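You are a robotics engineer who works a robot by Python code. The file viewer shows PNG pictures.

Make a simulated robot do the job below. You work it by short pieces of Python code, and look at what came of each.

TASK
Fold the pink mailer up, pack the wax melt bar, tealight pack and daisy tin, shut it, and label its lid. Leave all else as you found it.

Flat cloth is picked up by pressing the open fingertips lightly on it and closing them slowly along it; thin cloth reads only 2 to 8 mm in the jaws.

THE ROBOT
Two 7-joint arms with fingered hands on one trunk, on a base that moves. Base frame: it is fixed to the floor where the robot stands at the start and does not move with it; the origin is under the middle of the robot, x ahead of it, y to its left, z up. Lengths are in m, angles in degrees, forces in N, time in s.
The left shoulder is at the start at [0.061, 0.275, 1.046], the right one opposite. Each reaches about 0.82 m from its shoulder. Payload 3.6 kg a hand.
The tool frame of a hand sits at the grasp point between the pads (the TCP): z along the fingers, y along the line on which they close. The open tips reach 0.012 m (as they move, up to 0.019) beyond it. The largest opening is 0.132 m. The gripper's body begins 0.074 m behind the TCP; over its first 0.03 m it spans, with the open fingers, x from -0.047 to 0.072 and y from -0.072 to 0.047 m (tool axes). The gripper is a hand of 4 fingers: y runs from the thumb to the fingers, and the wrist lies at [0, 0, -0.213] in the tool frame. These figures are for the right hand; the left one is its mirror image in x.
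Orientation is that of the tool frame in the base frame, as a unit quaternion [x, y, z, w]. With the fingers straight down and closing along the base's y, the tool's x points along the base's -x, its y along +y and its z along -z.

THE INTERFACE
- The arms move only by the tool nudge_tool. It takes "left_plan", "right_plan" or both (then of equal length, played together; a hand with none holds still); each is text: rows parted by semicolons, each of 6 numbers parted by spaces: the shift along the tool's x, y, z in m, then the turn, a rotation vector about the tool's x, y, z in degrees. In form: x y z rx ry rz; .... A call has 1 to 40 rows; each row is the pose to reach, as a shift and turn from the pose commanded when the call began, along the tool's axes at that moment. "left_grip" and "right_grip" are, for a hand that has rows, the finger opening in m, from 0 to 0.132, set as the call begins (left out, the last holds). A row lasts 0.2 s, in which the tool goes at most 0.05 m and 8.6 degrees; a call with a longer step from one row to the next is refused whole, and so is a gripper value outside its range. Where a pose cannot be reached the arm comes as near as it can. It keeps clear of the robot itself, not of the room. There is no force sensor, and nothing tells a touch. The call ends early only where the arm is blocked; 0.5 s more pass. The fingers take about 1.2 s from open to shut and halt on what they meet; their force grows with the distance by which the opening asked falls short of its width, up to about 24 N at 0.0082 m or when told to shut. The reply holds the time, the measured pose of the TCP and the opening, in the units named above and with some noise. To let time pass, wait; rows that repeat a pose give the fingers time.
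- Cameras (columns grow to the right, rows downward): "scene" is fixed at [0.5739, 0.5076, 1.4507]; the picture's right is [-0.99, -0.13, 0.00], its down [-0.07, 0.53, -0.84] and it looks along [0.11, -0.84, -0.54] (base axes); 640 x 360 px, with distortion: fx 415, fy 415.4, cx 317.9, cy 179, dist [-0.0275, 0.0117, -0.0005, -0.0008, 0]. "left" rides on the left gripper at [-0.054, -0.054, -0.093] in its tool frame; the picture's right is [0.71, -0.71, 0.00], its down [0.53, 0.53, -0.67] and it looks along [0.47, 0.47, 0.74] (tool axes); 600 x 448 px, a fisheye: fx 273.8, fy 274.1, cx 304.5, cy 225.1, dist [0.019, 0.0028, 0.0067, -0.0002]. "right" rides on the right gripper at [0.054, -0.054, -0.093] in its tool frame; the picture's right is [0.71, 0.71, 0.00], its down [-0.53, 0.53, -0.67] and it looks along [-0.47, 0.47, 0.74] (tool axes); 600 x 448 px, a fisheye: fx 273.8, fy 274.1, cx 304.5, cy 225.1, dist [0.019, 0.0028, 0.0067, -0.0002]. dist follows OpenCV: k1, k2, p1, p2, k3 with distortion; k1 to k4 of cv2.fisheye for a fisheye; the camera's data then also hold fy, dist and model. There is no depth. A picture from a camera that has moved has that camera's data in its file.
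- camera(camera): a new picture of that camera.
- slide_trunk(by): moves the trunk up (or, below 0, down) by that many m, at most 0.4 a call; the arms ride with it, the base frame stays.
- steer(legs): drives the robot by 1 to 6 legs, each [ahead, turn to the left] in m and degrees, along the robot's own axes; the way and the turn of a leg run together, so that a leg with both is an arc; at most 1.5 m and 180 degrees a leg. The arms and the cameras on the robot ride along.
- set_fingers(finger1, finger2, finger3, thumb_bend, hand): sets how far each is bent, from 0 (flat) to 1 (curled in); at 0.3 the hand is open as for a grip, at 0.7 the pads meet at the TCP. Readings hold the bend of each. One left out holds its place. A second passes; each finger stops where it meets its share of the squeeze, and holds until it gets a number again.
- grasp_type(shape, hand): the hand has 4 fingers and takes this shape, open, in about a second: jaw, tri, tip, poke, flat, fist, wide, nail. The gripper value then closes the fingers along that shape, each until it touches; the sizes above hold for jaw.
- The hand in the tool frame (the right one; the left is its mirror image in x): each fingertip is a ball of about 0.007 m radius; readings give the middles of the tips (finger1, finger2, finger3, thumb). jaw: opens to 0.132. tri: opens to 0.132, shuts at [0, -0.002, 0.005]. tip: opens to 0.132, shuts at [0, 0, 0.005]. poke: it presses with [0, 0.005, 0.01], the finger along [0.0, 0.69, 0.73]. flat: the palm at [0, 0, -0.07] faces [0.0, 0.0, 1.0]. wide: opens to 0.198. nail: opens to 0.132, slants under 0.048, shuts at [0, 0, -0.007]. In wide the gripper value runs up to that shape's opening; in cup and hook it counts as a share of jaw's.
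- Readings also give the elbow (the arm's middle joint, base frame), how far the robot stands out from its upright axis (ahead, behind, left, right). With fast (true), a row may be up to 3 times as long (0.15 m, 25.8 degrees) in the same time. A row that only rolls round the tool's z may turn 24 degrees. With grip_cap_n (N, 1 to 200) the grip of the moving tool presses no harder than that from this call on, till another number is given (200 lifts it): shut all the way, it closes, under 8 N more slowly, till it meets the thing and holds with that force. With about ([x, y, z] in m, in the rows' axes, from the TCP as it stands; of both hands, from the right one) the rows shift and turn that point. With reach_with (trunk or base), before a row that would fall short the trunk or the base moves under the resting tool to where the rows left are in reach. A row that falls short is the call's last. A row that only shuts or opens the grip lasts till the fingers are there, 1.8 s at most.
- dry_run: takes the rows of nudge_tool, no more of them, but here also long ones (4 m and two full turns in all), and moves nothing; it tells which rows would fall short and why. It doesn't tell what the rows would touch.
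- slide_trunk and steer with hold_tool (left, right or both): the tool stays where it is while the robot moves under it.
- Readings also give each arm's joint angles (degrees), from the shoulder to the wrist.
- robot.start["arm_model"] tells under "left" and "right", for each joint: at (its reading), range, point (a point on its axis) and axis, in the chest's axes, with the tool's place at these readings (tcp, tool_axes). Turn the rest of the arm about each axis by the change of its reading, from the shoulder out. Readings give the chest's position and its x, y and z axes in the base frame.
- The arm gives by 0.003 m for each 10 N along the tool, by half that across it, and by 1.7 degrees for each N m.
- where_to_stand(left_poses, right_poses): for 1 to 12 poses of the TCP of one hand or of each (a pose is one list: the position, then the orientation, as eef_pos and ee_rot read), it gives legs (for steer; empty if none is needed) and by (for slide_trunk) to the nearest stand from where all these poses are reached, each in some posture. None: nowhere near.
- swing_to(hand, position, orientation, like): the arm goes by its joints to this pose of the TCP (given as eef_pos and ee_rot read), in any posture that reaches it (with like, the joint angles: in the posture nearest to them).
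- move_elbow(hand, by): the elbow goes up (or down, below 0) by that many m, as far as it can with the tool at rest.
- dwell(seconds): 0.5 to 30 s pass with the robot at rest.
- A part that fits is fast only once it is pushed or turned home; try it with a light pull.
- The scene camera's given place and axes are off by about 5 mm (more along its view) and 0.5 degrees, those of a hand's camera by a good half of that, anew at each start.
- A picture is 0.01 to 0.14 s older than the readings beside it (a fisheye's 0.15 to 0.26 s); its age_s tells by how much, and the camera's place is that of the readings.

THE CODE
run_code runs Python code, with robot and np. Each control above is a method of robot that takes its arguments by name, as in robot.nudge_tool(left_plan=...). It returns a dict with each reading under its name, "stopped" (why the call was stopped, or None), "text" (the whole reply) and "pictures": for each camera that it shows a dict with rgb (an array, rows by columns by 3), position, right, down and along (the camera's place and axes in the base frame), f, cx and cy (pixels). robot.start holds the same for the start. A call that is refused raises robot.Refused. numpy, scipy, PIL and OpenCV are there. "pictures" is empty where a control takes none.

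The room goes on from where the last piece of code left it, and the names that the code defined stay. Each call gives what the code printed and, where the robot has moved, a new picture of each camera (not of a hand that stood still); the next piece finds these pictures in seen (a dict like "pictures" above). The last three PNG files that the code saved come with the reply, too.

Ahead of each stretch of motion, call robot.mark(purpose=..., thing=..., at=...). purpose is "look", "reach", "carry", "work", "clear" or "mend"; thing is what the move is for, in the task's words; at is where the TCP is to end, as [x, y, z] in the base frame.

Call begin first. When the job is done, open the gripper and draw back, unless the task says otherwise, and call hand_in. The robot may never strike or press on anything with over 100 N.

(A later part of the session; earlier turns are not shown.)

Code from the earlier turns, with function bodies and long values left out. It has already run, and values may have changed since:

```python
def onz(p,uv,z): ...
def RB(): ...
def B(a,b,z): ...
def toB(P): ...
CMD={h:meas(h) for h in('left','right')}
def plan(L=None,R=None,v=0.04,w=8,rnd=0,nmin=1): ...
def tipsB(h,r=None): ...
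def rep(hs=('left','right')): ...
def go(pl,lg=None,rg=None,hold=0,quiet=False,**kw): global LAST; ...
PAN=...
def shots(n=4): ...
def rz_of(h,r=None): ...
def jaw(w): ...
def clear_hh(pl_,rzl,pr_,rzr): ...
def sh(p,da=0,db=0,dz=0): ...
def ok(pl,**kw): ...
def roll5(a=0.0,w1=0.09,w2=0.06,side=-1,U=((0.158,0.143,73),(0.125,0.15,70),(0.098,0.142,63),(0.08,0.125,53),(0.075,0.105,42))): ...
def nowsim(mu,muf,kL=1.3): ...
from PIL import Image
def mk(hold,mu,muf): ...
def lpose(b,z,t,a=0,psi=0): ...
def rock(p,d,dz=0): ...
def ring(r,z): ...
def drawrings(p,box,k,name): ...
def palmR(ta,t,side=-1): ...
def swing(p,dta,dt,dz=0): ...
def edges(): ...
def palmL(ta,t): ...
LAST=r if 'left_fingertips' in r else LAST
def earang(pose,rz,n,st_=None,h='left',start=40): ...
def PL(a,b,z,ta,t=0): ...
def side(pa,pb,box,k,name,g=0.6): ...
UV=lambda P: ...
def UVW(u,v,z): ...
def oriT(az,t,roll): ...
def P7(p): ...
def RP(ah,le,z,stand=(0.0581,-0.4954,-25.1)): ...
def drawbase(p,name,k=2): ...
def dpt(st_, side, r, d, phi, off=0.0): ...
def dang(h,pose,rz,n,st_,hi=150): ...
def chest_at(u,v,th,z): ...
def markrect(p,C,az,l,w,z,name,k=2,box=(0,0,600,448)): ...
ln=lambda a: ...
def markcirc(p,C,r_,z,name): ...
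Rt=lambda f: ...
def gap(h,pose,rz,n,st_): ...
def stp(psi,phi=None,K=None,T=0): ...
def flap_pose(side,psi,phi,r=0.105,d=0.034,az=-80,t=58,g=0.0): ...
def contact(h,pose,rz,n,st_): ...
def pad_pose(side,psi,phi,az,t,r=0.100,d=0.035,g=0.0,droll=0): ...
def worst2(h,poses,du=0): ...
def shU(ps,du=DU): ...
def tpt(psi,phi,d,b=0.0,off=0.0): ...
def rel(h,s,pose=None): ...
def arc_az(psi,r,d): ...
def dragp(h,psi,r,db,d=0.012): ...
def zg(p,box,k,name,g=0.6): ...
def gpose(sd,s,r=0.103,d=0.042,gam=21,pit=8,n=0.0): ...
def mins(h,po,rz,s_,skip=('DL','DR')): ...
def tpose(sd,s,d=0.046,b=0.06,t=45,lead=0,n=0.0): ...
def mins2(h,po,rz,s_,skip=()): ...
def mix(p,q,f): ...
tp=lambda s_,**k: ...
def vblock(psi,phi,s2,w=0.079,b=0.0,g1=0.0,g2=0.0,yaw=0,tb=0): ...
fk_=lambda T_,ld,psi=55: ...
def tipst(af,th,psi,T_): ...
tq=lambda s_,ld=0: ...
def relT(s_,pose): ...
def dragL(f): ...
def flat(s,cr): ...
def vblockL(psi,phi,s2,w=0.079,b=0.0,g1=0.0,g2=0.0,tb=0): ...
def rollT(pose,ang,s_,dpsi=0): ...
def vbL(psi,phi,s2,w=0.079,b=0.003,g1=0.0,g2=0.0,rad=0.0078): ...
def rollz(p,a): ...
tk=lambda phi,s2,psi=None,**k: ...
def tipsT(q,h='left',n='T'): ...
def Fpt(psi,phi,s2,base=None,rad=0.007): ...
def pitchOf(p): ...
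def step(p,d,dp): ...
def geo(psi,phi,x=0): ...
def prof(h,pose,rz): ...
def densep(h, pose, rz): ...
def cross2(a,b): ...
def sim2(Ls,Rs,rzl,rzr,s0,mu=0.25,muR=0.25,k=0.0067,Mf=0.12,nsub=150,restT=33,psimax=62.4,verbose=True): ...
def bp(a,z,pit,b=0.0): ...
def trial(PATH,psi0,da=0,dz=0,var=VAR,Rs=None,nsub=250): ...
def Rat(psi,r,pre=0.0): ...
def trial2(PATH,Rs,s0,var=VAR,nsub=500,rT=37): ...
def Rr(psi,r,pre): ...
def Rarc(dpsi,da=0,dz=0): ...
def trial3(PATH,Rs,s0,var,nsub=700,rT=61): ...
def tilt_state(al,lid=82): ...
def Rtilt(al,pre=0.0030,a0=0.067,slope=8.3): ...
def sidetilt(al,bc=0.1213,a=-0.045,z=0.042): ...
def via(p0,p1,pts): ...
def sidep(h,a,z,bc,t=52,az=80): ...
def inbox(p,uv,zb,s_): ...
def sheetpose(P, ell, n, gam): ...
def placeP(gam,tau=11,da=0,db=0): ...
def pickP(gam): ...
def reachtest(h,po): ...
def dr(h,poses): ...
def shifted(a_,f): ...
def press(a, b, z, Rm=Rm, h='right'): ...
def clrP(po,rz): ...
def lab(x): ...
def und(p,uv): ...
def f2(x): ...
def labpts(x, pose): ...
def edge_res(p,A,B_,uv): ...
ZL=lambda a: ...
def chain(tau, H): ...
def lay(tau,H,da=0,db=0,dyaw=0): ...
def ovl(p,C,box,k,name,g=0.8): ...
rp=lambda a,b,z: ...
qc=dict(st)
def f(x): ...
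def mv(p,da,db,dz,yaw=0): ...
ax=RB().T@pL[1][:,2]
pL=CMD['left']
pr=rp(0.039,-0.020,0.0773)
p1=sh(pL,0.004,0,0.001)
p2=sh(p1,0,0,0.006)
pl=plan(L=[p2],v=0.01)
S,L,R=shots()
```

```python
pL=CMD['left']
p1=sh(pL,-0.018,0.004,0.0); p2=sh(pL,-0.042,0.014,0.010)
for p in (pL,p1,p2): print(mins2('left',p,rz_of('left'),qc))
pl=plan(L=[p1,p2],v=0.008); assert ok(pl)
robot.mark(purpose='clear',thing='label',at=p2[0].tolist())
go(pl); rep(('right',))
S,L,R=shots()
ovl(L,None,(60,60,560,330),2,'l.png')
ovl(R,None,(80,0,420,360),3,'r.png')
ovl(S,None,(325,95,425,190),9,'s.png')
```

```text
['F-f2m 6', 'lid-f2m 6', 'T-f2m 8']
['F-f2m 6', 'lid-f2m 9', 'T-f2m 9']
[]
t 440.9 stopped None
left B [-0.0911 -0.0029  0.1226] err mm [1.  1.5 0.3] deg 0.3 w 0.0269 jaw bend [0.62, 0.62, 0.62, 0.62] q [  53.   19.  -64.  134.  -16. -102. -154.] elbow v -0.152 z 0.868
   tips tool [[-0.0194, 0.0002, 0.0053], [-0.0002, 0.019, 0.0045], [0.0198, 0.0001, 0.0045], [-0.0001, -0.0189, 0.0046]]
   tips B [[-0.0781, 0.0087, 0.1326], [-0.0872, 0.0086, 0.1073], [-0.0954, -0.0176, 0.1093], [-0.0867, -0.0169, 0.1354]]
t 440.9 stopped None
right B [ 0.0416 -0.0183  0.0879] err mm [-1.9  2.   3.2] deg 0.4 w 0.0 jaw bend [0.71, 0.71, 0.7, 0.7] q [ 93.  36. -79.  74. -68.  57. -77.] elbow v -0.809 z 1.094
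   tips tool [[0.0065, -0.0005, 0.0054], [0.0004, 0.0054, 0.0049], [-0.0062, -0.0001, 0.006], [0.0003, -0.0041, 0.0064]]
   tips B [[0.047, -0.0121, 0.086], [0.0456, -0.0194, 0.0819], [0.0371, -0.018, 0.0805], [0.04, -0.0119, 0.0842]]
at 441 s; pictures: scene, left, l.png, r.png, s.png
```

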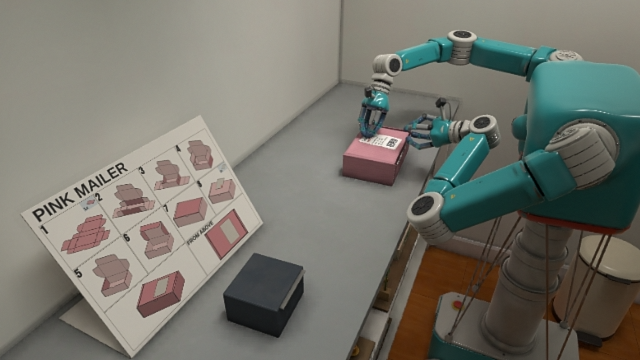

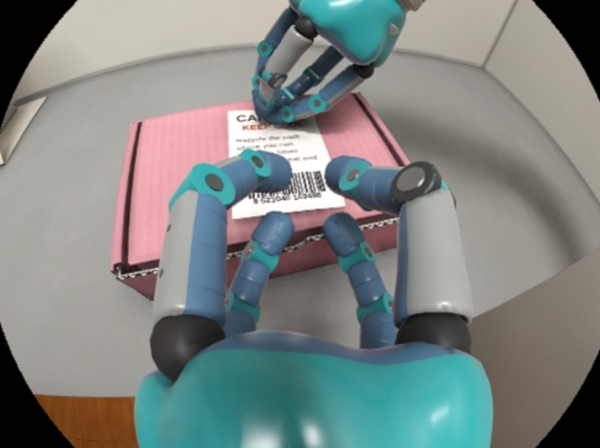

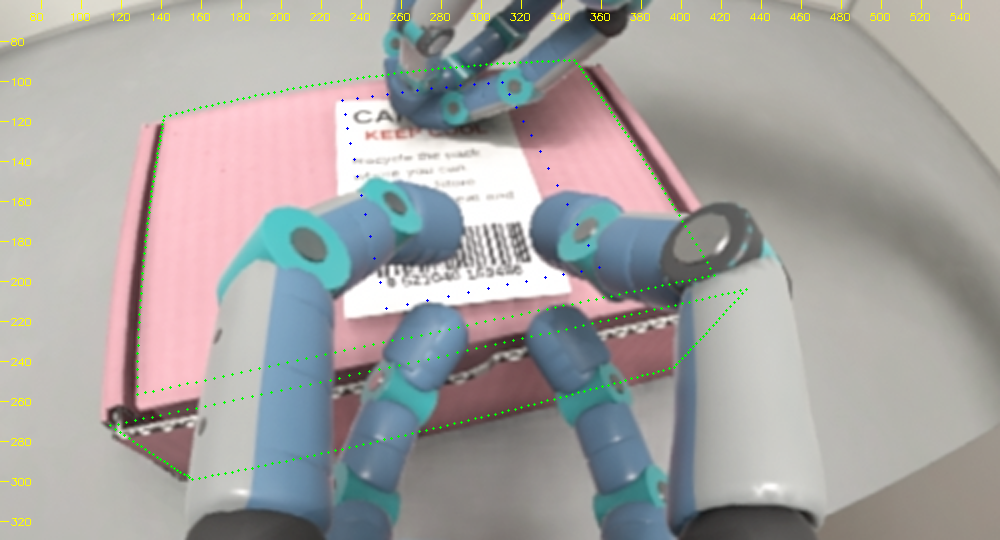

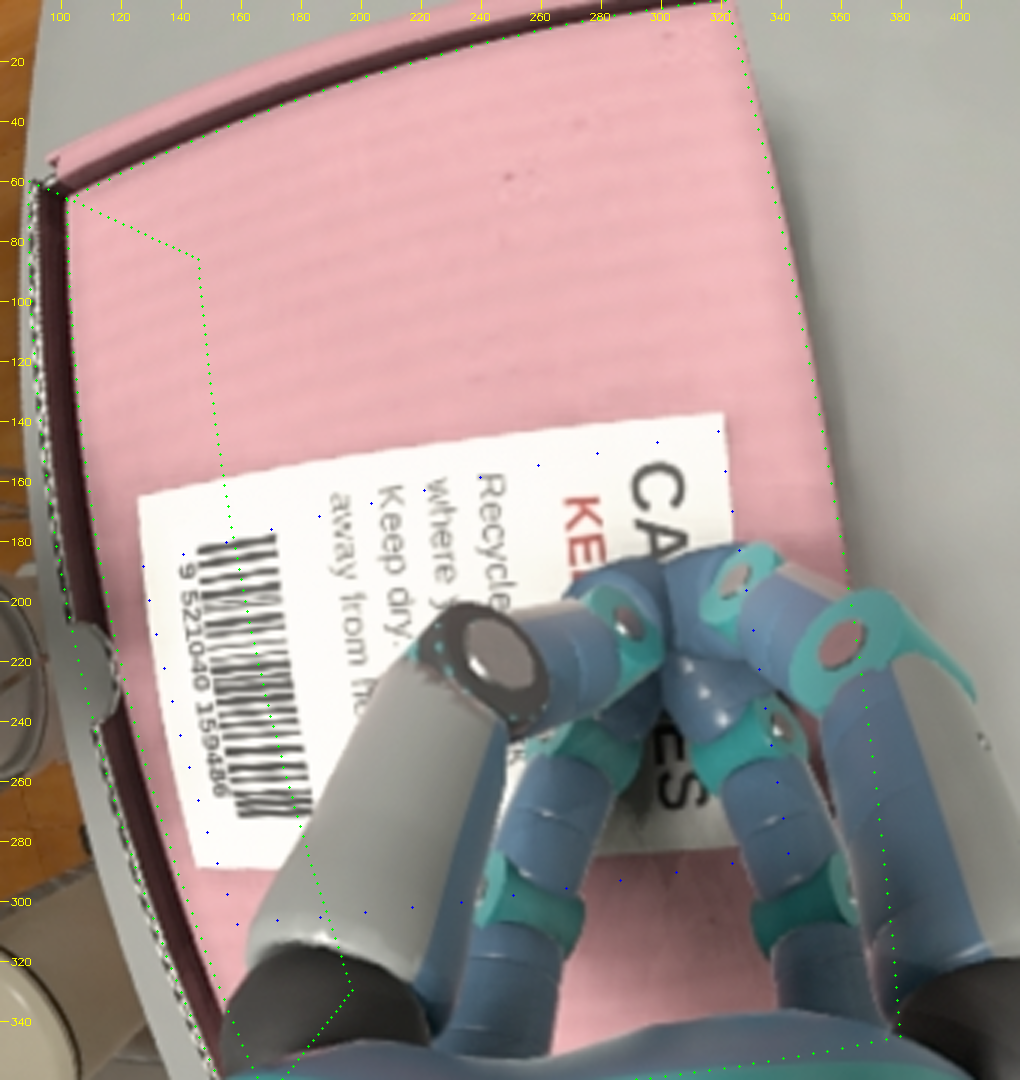

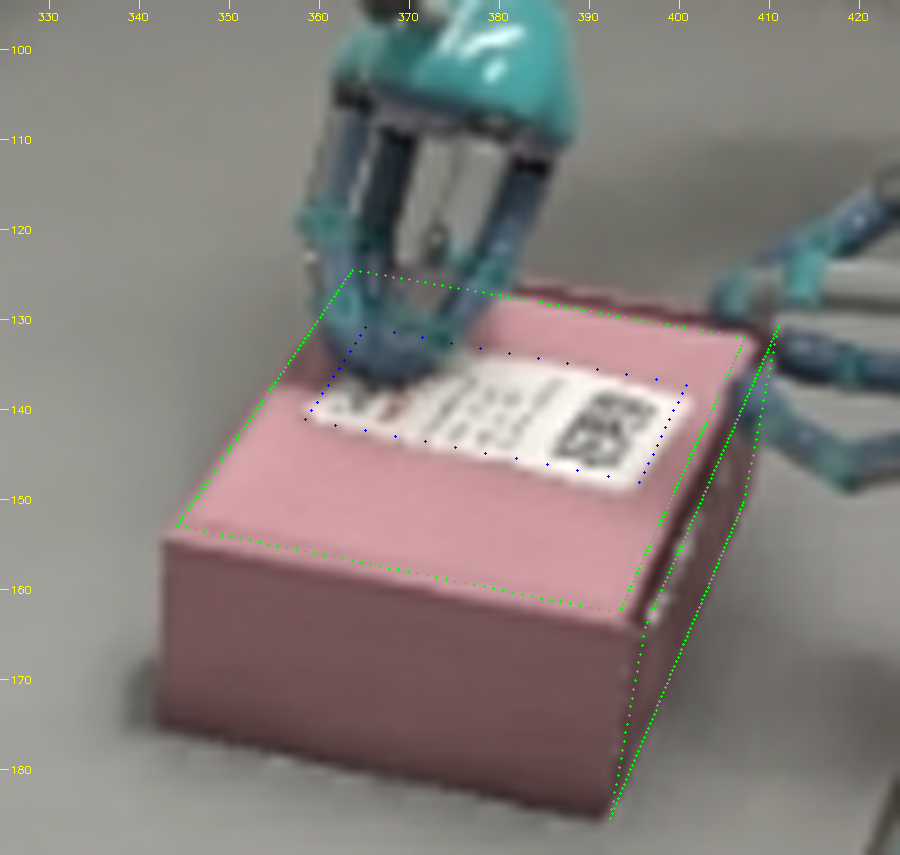

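```python
for cam,pts in ((R,[(125.7,165),(320.7,137.3),(146,289)]),(L,[(227.5,109),(231.5,218),(344,205)])):
    for px in pts:
        P=onz(cam,px,B(0,0,0.0728)[2]); print(px,toB(P).round(4))
# lid corners
for cam,pts in ((R,[(102,65),]),(L,[(140,117),(129,263)])):
    for px in pts:
        P=onz(cam,px,B(0,0,0.0728)[2]); print('lid',px,toB(P).round(4))
print(PAN['lid'])
zg(S,(170,190,270,280),9,'poster.png',1.0)
zg(S,(10,105,275,360),4,'poster2.png',1.0)
```

```text
(125.7, 165) [[-0.0536  0.0316  0.0728]]
(320.7, 137.3) [[0.0598 0.021  0.0728]]
(146, 289) [[-0.0603 -0.0443  0.0728]]
(227.5, 109) [[0.061  0.0208 0.0728]]
(231.5, 218) [[-0.0572  0.0319  0.0728]]
(344, 205) [[-0.0642 -0.0427  0.0728]]
lid (102, 65) [[-0.0662  0.1033  0.0728]]
lid (140, 117) [[0.0778 0.1059 0.0728]]
lid (129, 263) [[-0.0739  0.1021  0.0728]]
('K', (0.1453, 0), (0, -1), [(0.1453, 0.104), (0.2895, 0.104), (0.2895, -0.104), (0.1453, -0.104)])
at 441 s; pictures: poster.png, poster2.png
```

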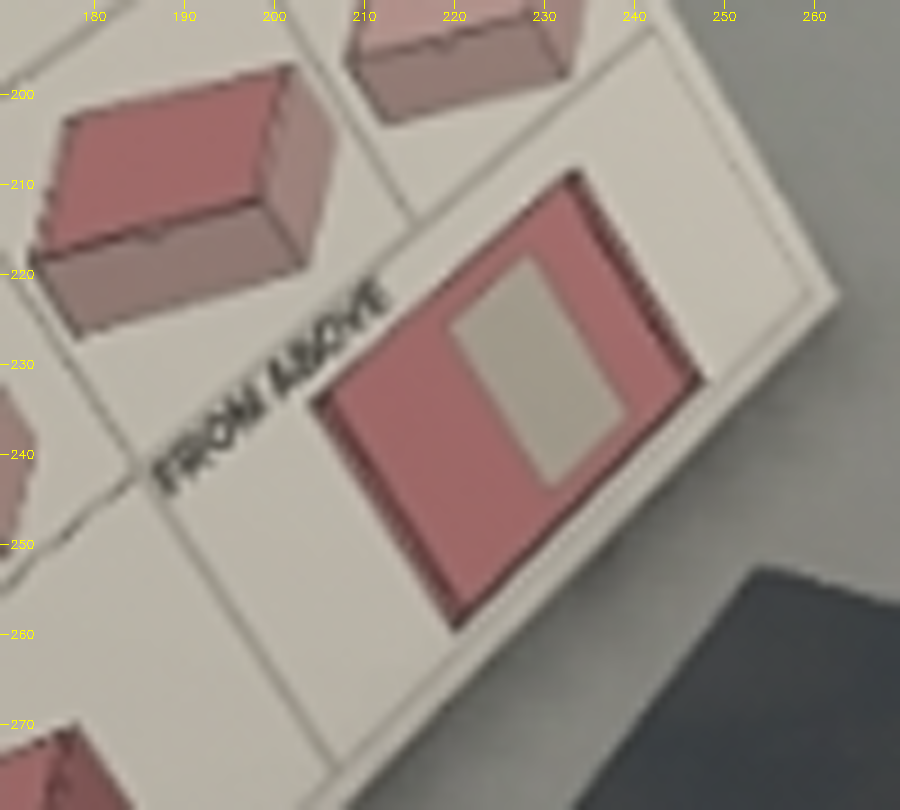

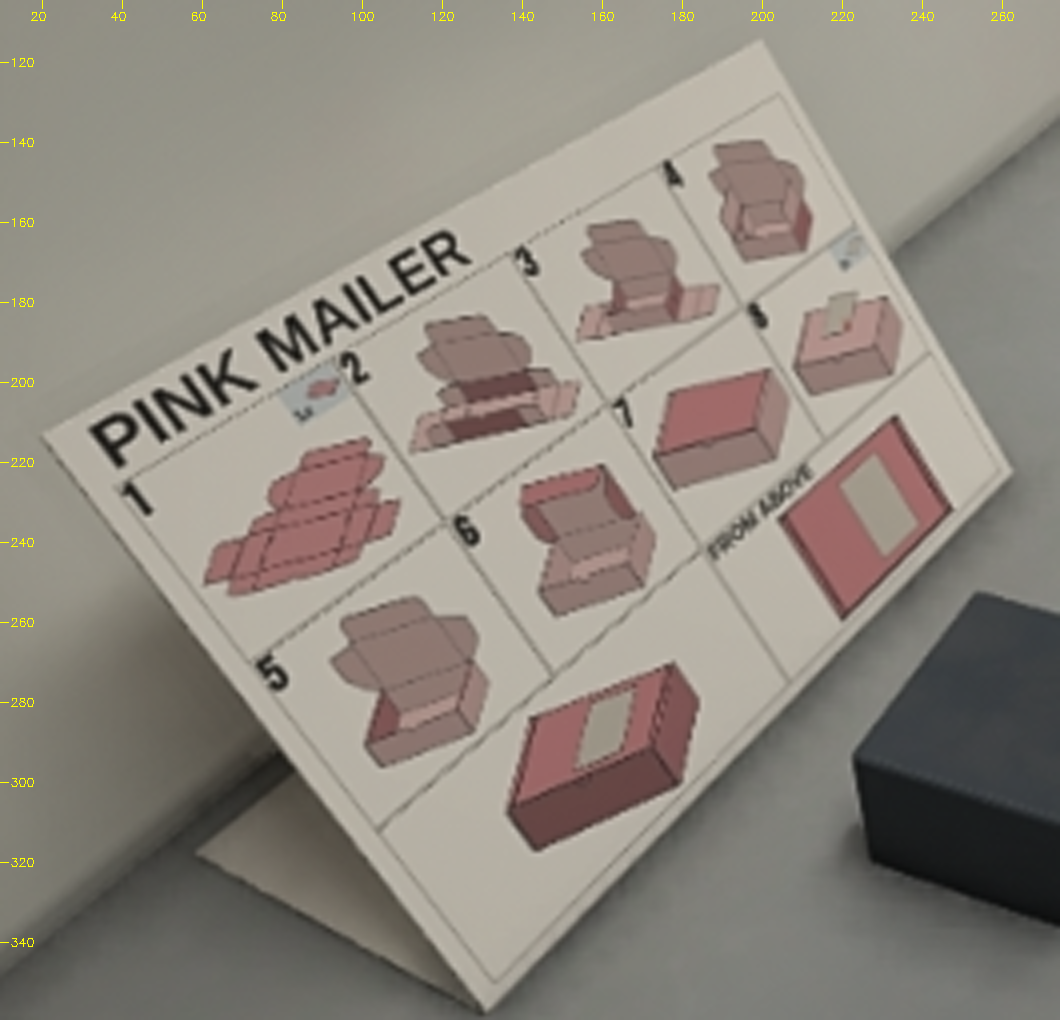

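```python
LC=np.array([-0.0003,-0.0117]); ly=np.radians(-5.3)
def lp(s,t): return LC+s*np.array([np.cos(ly),np.sin(ly)])+t*np.array([-np.sin(ly),np.cos(ly)])
for s,t in ((0,0),(-0.038,0),(-0.038,0.02),(-0.038,-0.02)):
    p=rp(*lp(s,t),0.08); print(s,t,clear_hh(CMD['left'],rz_of('left'),p,rz_of('right')),mins2('right',p,rz_of('right'),qc))
def dab(s,t,z):
    a0,b0,_=toB(CMD['right'][0])-toB(rp(0,0,0)[0]); a,b=lp(s,t)
    pl=plan(R=[rp(a0,b0,0.088),rp(a,b,0.088),rp(a,b,z)],v=0.016); assert ok(pl)
    robot.mark(purpose='work',thing='label',at=rp(a,b,z)[0].tolist())
    go(pl,hold=1,quiet=True)
    T=tipsB('right'); T=T[T[:,2].argmin()]; print(s,t,'tip',T.round(4),'give mm',round((T[2]-z)*1000,1),LAST['stopped'],LAST['clock'])
def labcorners(cam):
    pass
dab(0,0,0.0755)
dab(-0.038,0,0.0748)
S,L,R=shots()
ovl(L,None,(60,60,560,330),2,'l.png')
ovl(R,None,(140,0,480,360),3,'r.png')
ovl(S,None,(325,95,425,190),9,'s.png')
```

```text
0 0 (0.0474, 'thd', 'palm') ['lid-f3d -1']
-0.038 0 (0.0149, 'f1d', 'thp') ['lid-f3d 0', 'T-f3m 19']
-0.038 0.02 (0.0102, 'thd', 'palm') ['lid-f3d 0', 'T-f3m 20']
-0.038 -0.02 (0.0179, 'thd', 'thp') ['lid-f3d 0', 'T-f3m 17']
0 0 tip [-0.0002 -0.0117  0.0792] give mm 3.7 None 442.0
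-0.038 0 tip [-0.0393 -0.0066  0.0774] give mm 2.6 None 443.2
at 443 s; pictures: scene, right, l.png, r.png, s.png
```

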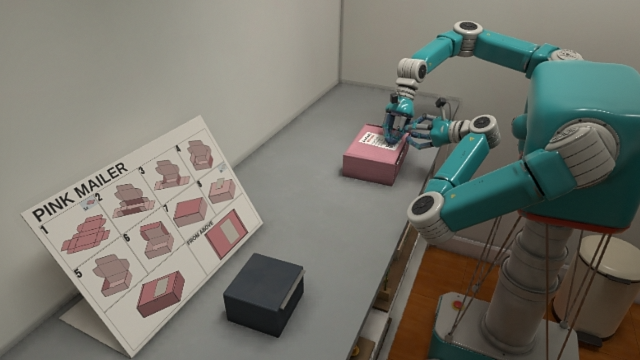

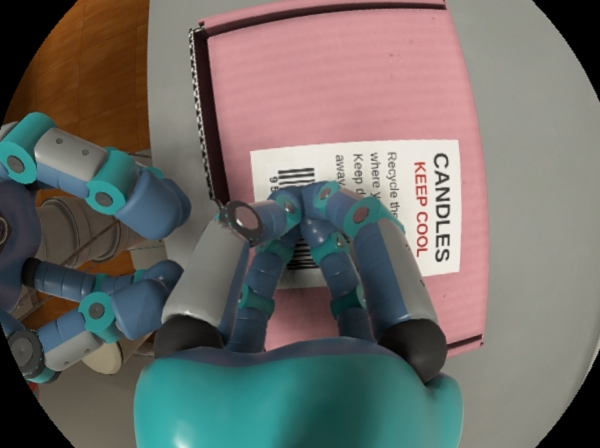

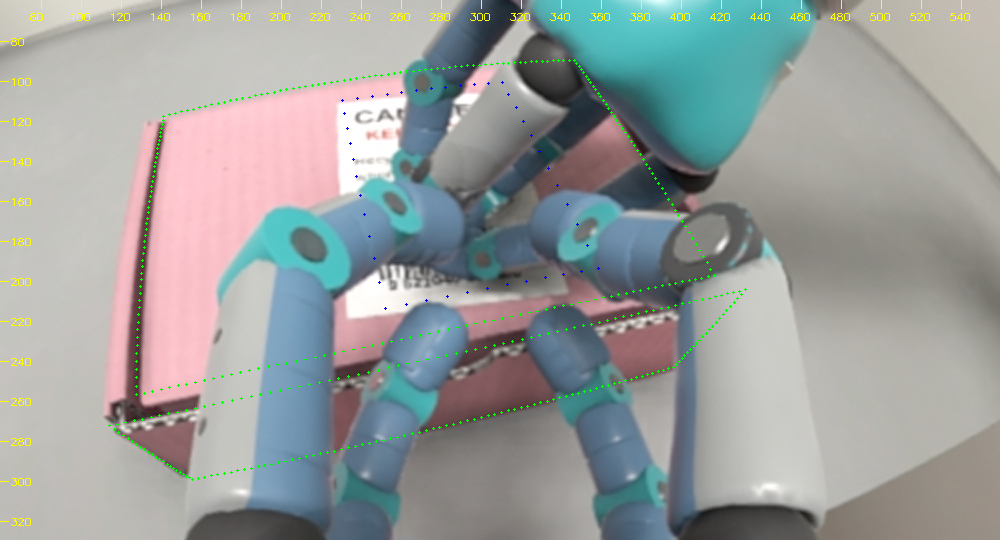

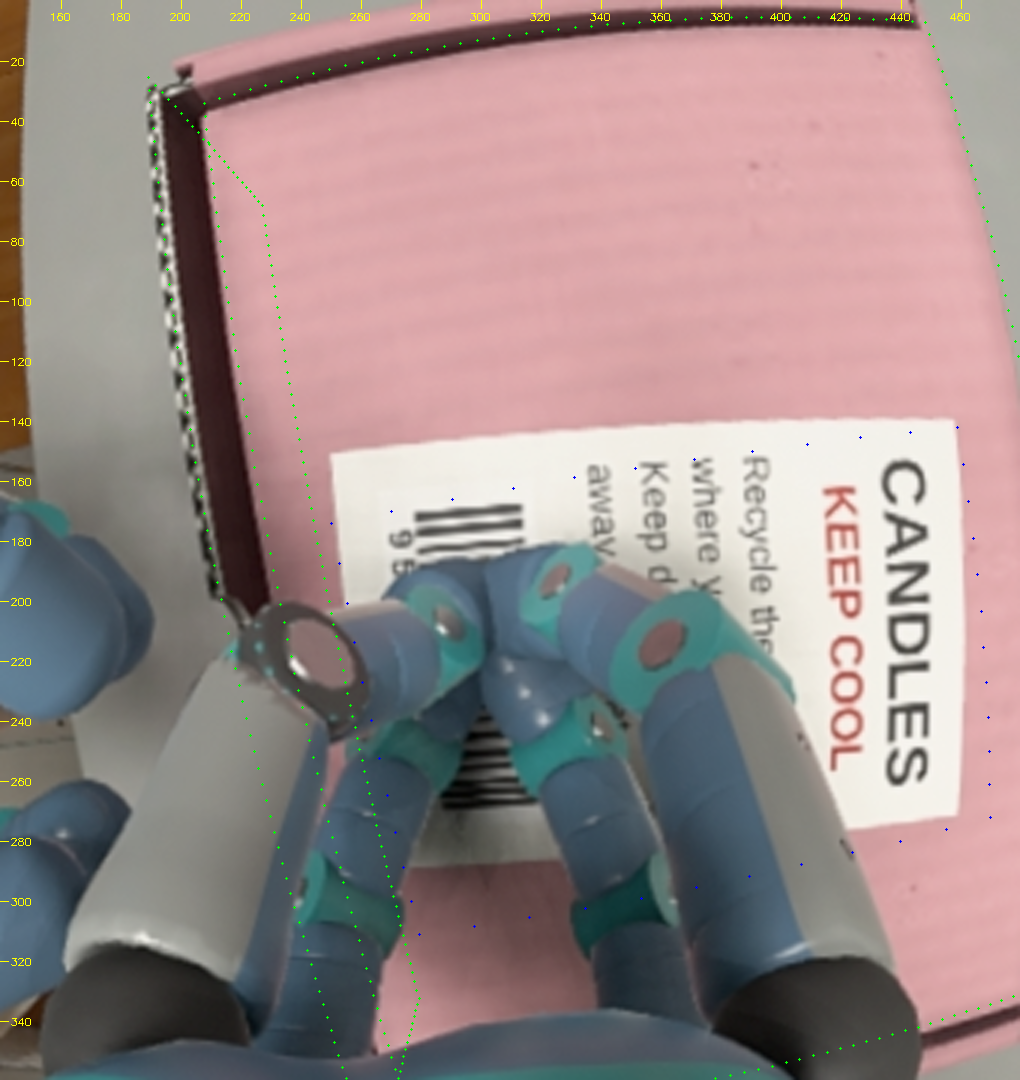

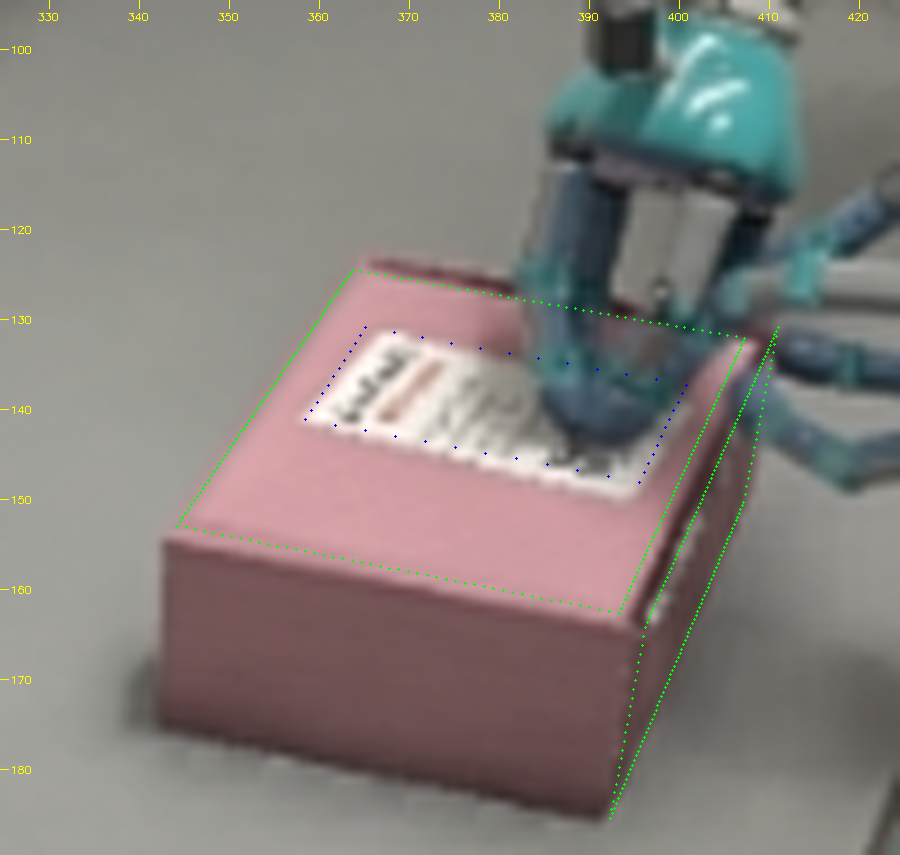

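```python
S0,L0,R0=S,L,R
a,b=lp(-0.038,0)
pl=plan(R=[rp(a,b,0.0772),rp(a,b-0.010,0.0772)],v=0.004); assert ok(pl)
robot.mark(purpose='work',thing='label',at=rp(a,b-0.010,0.0772)[0].tolist())
go(pl)
S,L,R=shots()
ovl(L,None,(60,60,560,330),2,'l.png')
ovl(R,None,(140,0,480,360),3,'r.png')
d=np.stack([L0['rgb'][...,1],L['rgb'][...,1],L['rgb'][...,1]],-1)[70:320,90:440]
Image.fromarray(d).resize((1050,750),Image.BICUBIC).save('d.png')
```

```text
t 444.3 stopped None
right B [-0.0332 -0.0193  0.086 ] err mm [ 0.5 -0.8  1.4] deg 0.3 w 0.0 jaw bend [0.71, 0.71, 0.7, 0.7] q [ 94.  44. -84.  97. -75.  49. -60.] elbow v -0.849 z 1.115
   tips tool [[0.0065, -0.0005, 0.0054], [0.0004, 0.0054, 0.0049], [-0.0062, -0.0001, 0.006], [0.0003, -0.0041, 0.0064]]
   tips B [[-0.0278, -0.0131, 0.0841], [-0.0292, -0.0204, 0.08], [-0.0377, -0.019, 0.0786], [-0.0348, -0.0129, 0.0822]]
at 444 s; pictures: scene, right, l.png, r.png, d.png
```

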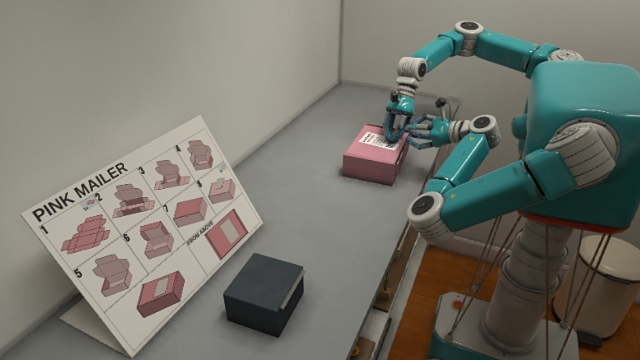

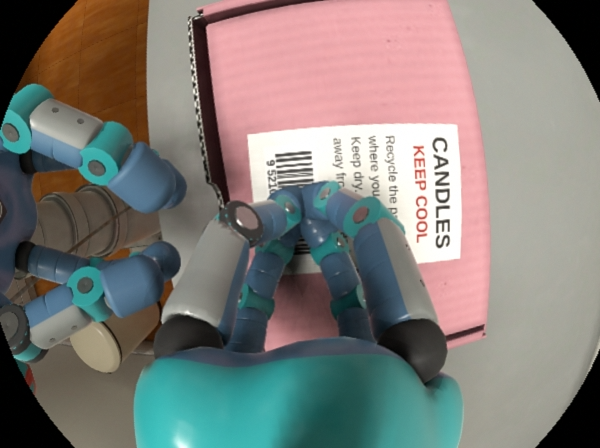

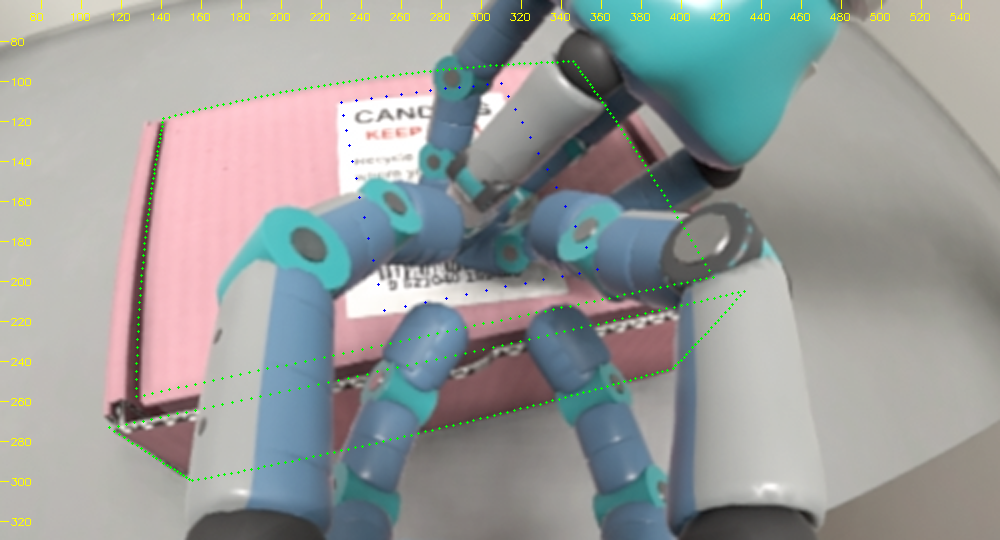

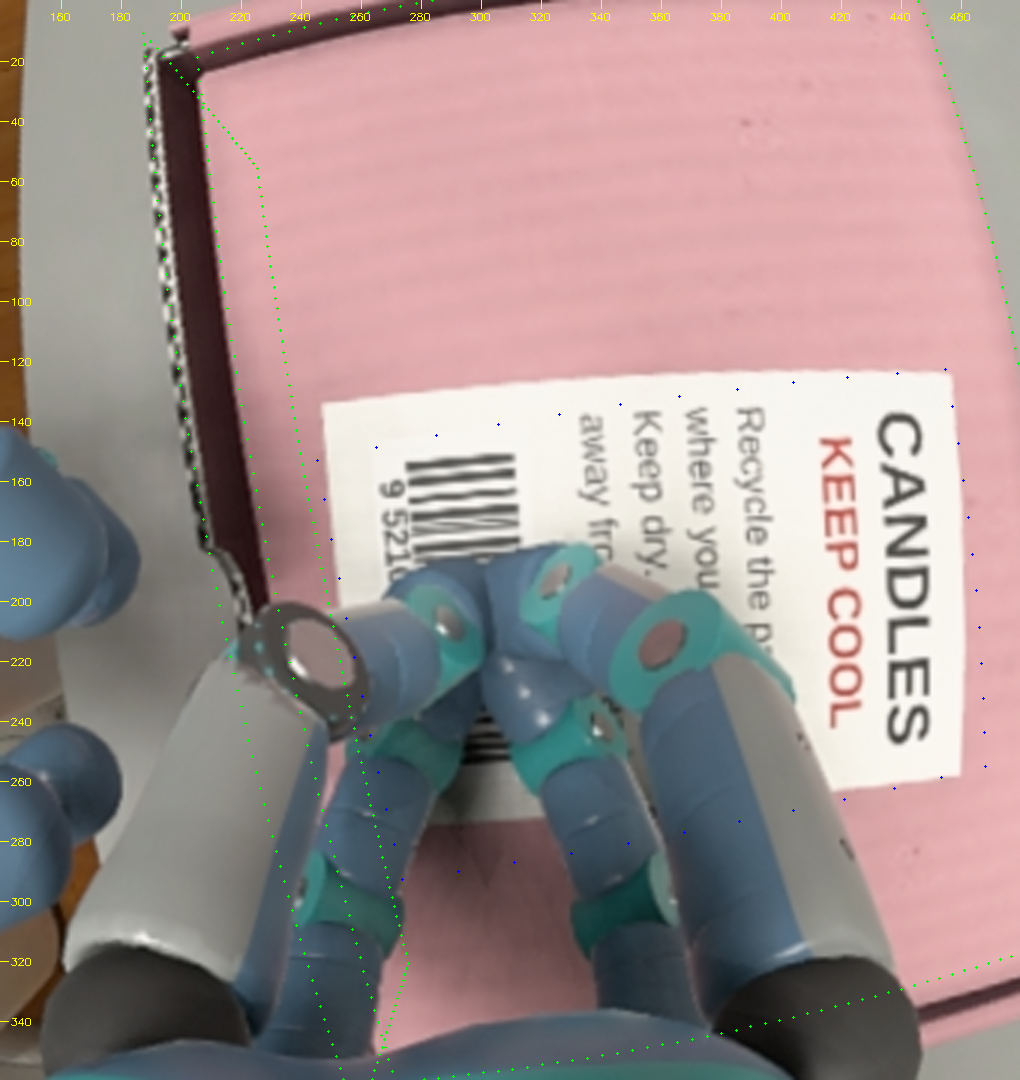

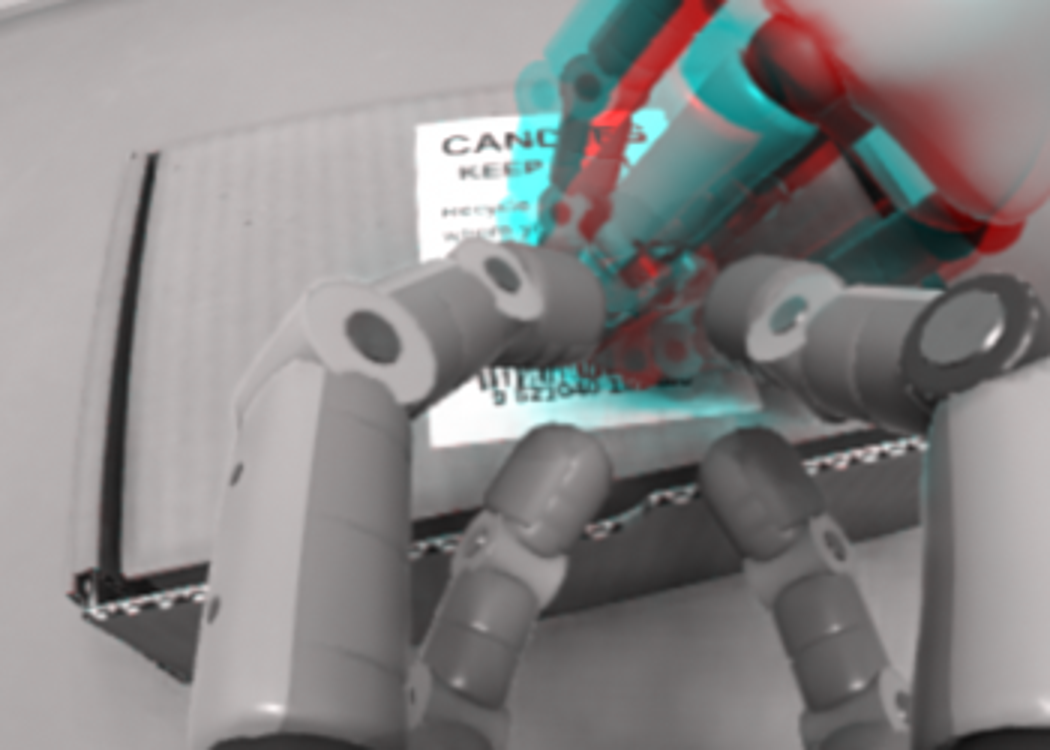

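```python
S0,L0,R0=S,L,R
a,b=lp(-0.038,0)
pl=plan(R=[rp(a,b-0.010,0.0757),rp(a+0.002,b-0.018,0.0757)],v=0.003); assert ok(pl)
robot.mark(purpose='work',thing='label',at=rp(a+0.002,b-0.018,0.0757)[0].tolist())
go(pl)
S,L,R=shots()
ovl(L,None,(60,60,560,330),2,'l.png')
ovl(R,None,(140,0,480,360),3,'r.png')
d=np.stack([L0['rgb'][...,1],L['rgb'][...,1],L['rgb'][...,1]],-1)[70:320,90:440]
Image.fromarray(d).resize((1050,750),Image.BICUBIC).save('d.png')
```

```text
t 445.4 stopped None
right B [-0.0326 -0.0251  0.0854] err mm [-0.9  1.4  2.3] deg 0.4 w 0.0 jaw bend [0.71, 0.71, 0.7, 0.7] q [ 94.  45. -83.  97. -75.  49. -61.] elbow v -0.855 z 1.115
   tips tool [[0.0065, -0.0005, 0.0054], [0.0004, 0.0054, 0.0049], [-0.0062, -0.0001, 0.006], [0.0003, -0.0041, 0.0064]]
   tips B [[-0.0272, -0.0189, 0.0835], [-0.0286, -0.0262, 0.0794], [-0.037, -0.0248, 0.078], [-0.0342, -0.0187, 0.0817]]
at 445 s; pictures: scene, right, l.png, r.png, d.png
```

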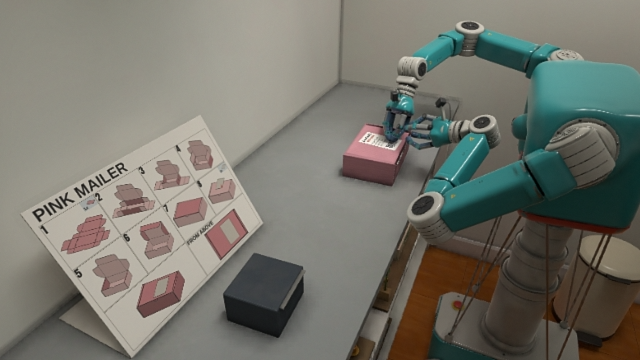

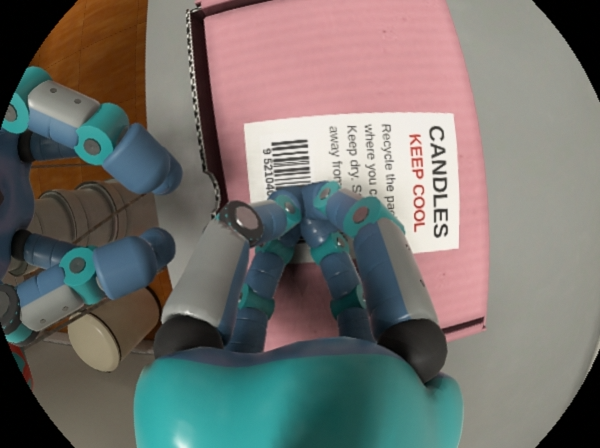

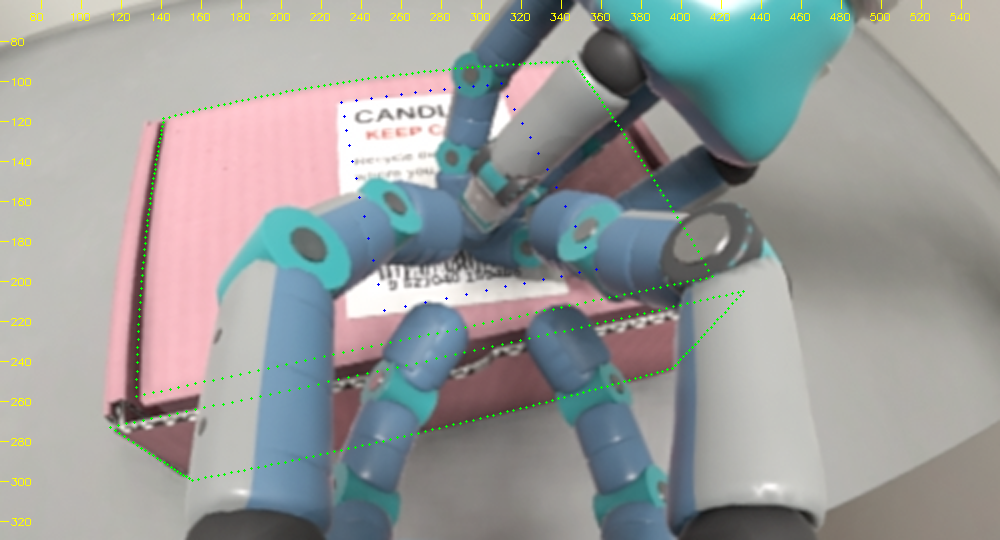

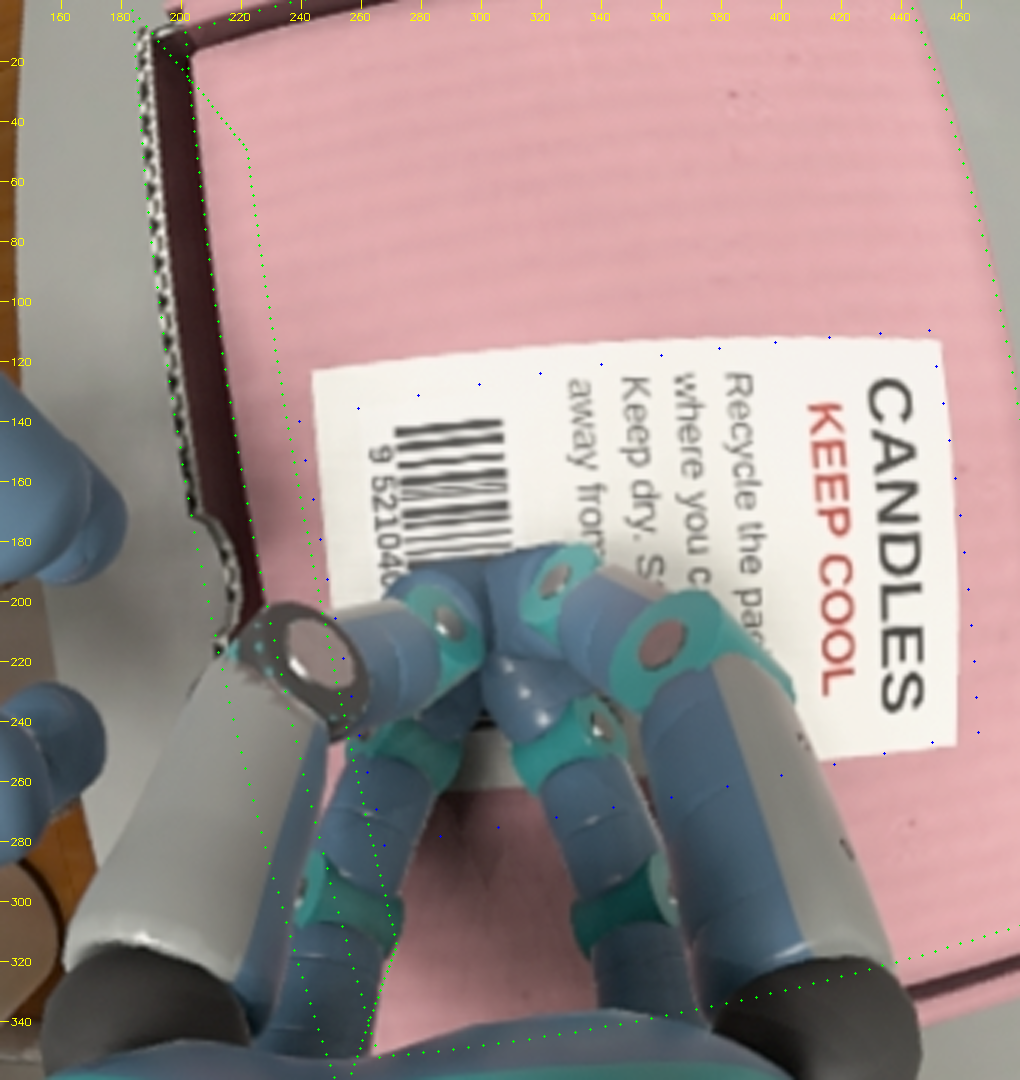

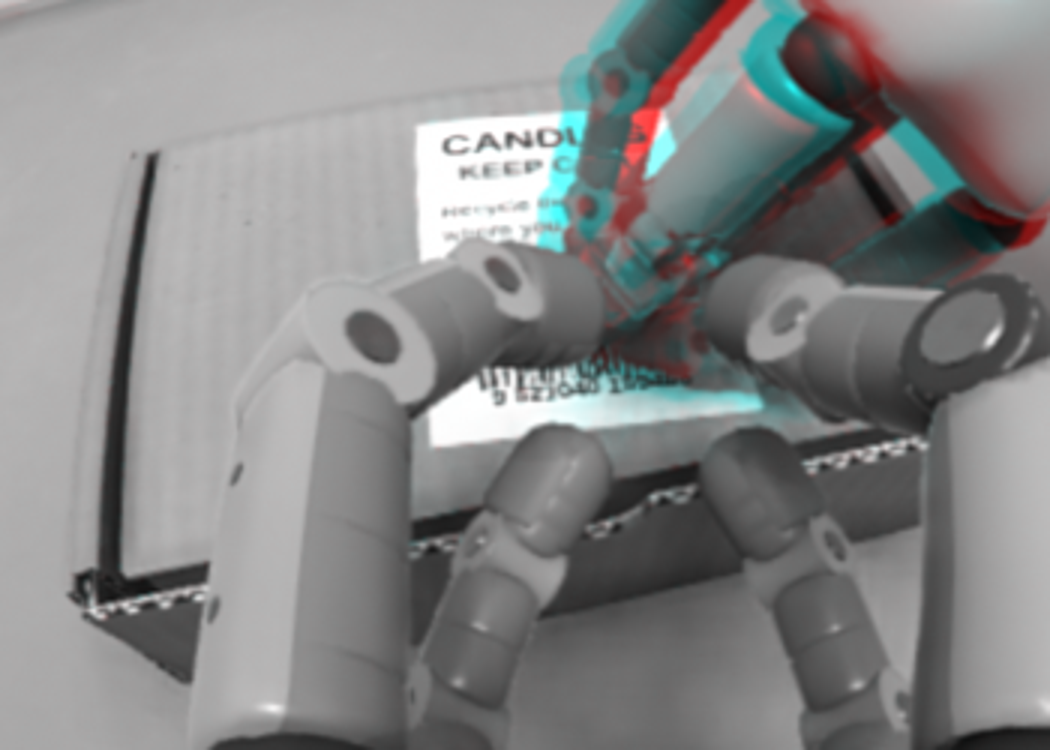

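```python
S0,L0,R0=S,L,R
def rub(s,t,d=0.0):
    a,b=lp(s,t); return rp(a,b,0.0757+0.033*(a+0.036)-d)
pl=plan(R=[rub(-0.02,-0.02),rub(0.044,-0.02)],v=0.012); assert ok(pl)
robot.mark(purpose='work',thing='label',at=rub(0.044,-0.02)[0].tolist())
go(pl)
S,L,R=shots()
ovl(L,None,(60,60,560,330),2,'l.png')
ovl(R,None,(80,0,420,360),3,'r.png')
d=np.stack([L0['rgb'][...,1],L['rgb'][...,1],L['rgb'][...,1]],-1)[70:320,90:440]
Image.fromarray(d).resize((1050,750),Image.BICUBIC).save('d.png')
```

```text
t 447.1 stopped None
right B [ 0.0449 -0.0343  0.0872] err mm [-1.2  1.7  1.6] deg 0.4 w 0.0 jaw bend [0.71, 0.71, 0.7, 0.7] q [ 92.  37. -79.  74. -68.  57. -78.] elbow v -0.816 z 1.093
   tips tool [[0.0065, -0.0005, 0.0054], [0.0004, 0.0054, 0.0049], [-0.0062, -0.0001, 0.006], [0.0003, -0.0041, 0.0064]]
   tips B [[0.0503, -0.0281, 0.0853], [0.0489, -0.0354, 0.0811], [0.0404, -0.034, 0.0798], [0.0433, -0.0279, 0.0835]]
at 447 s; pictures: scene, right, l.png, r.png, d.png
```

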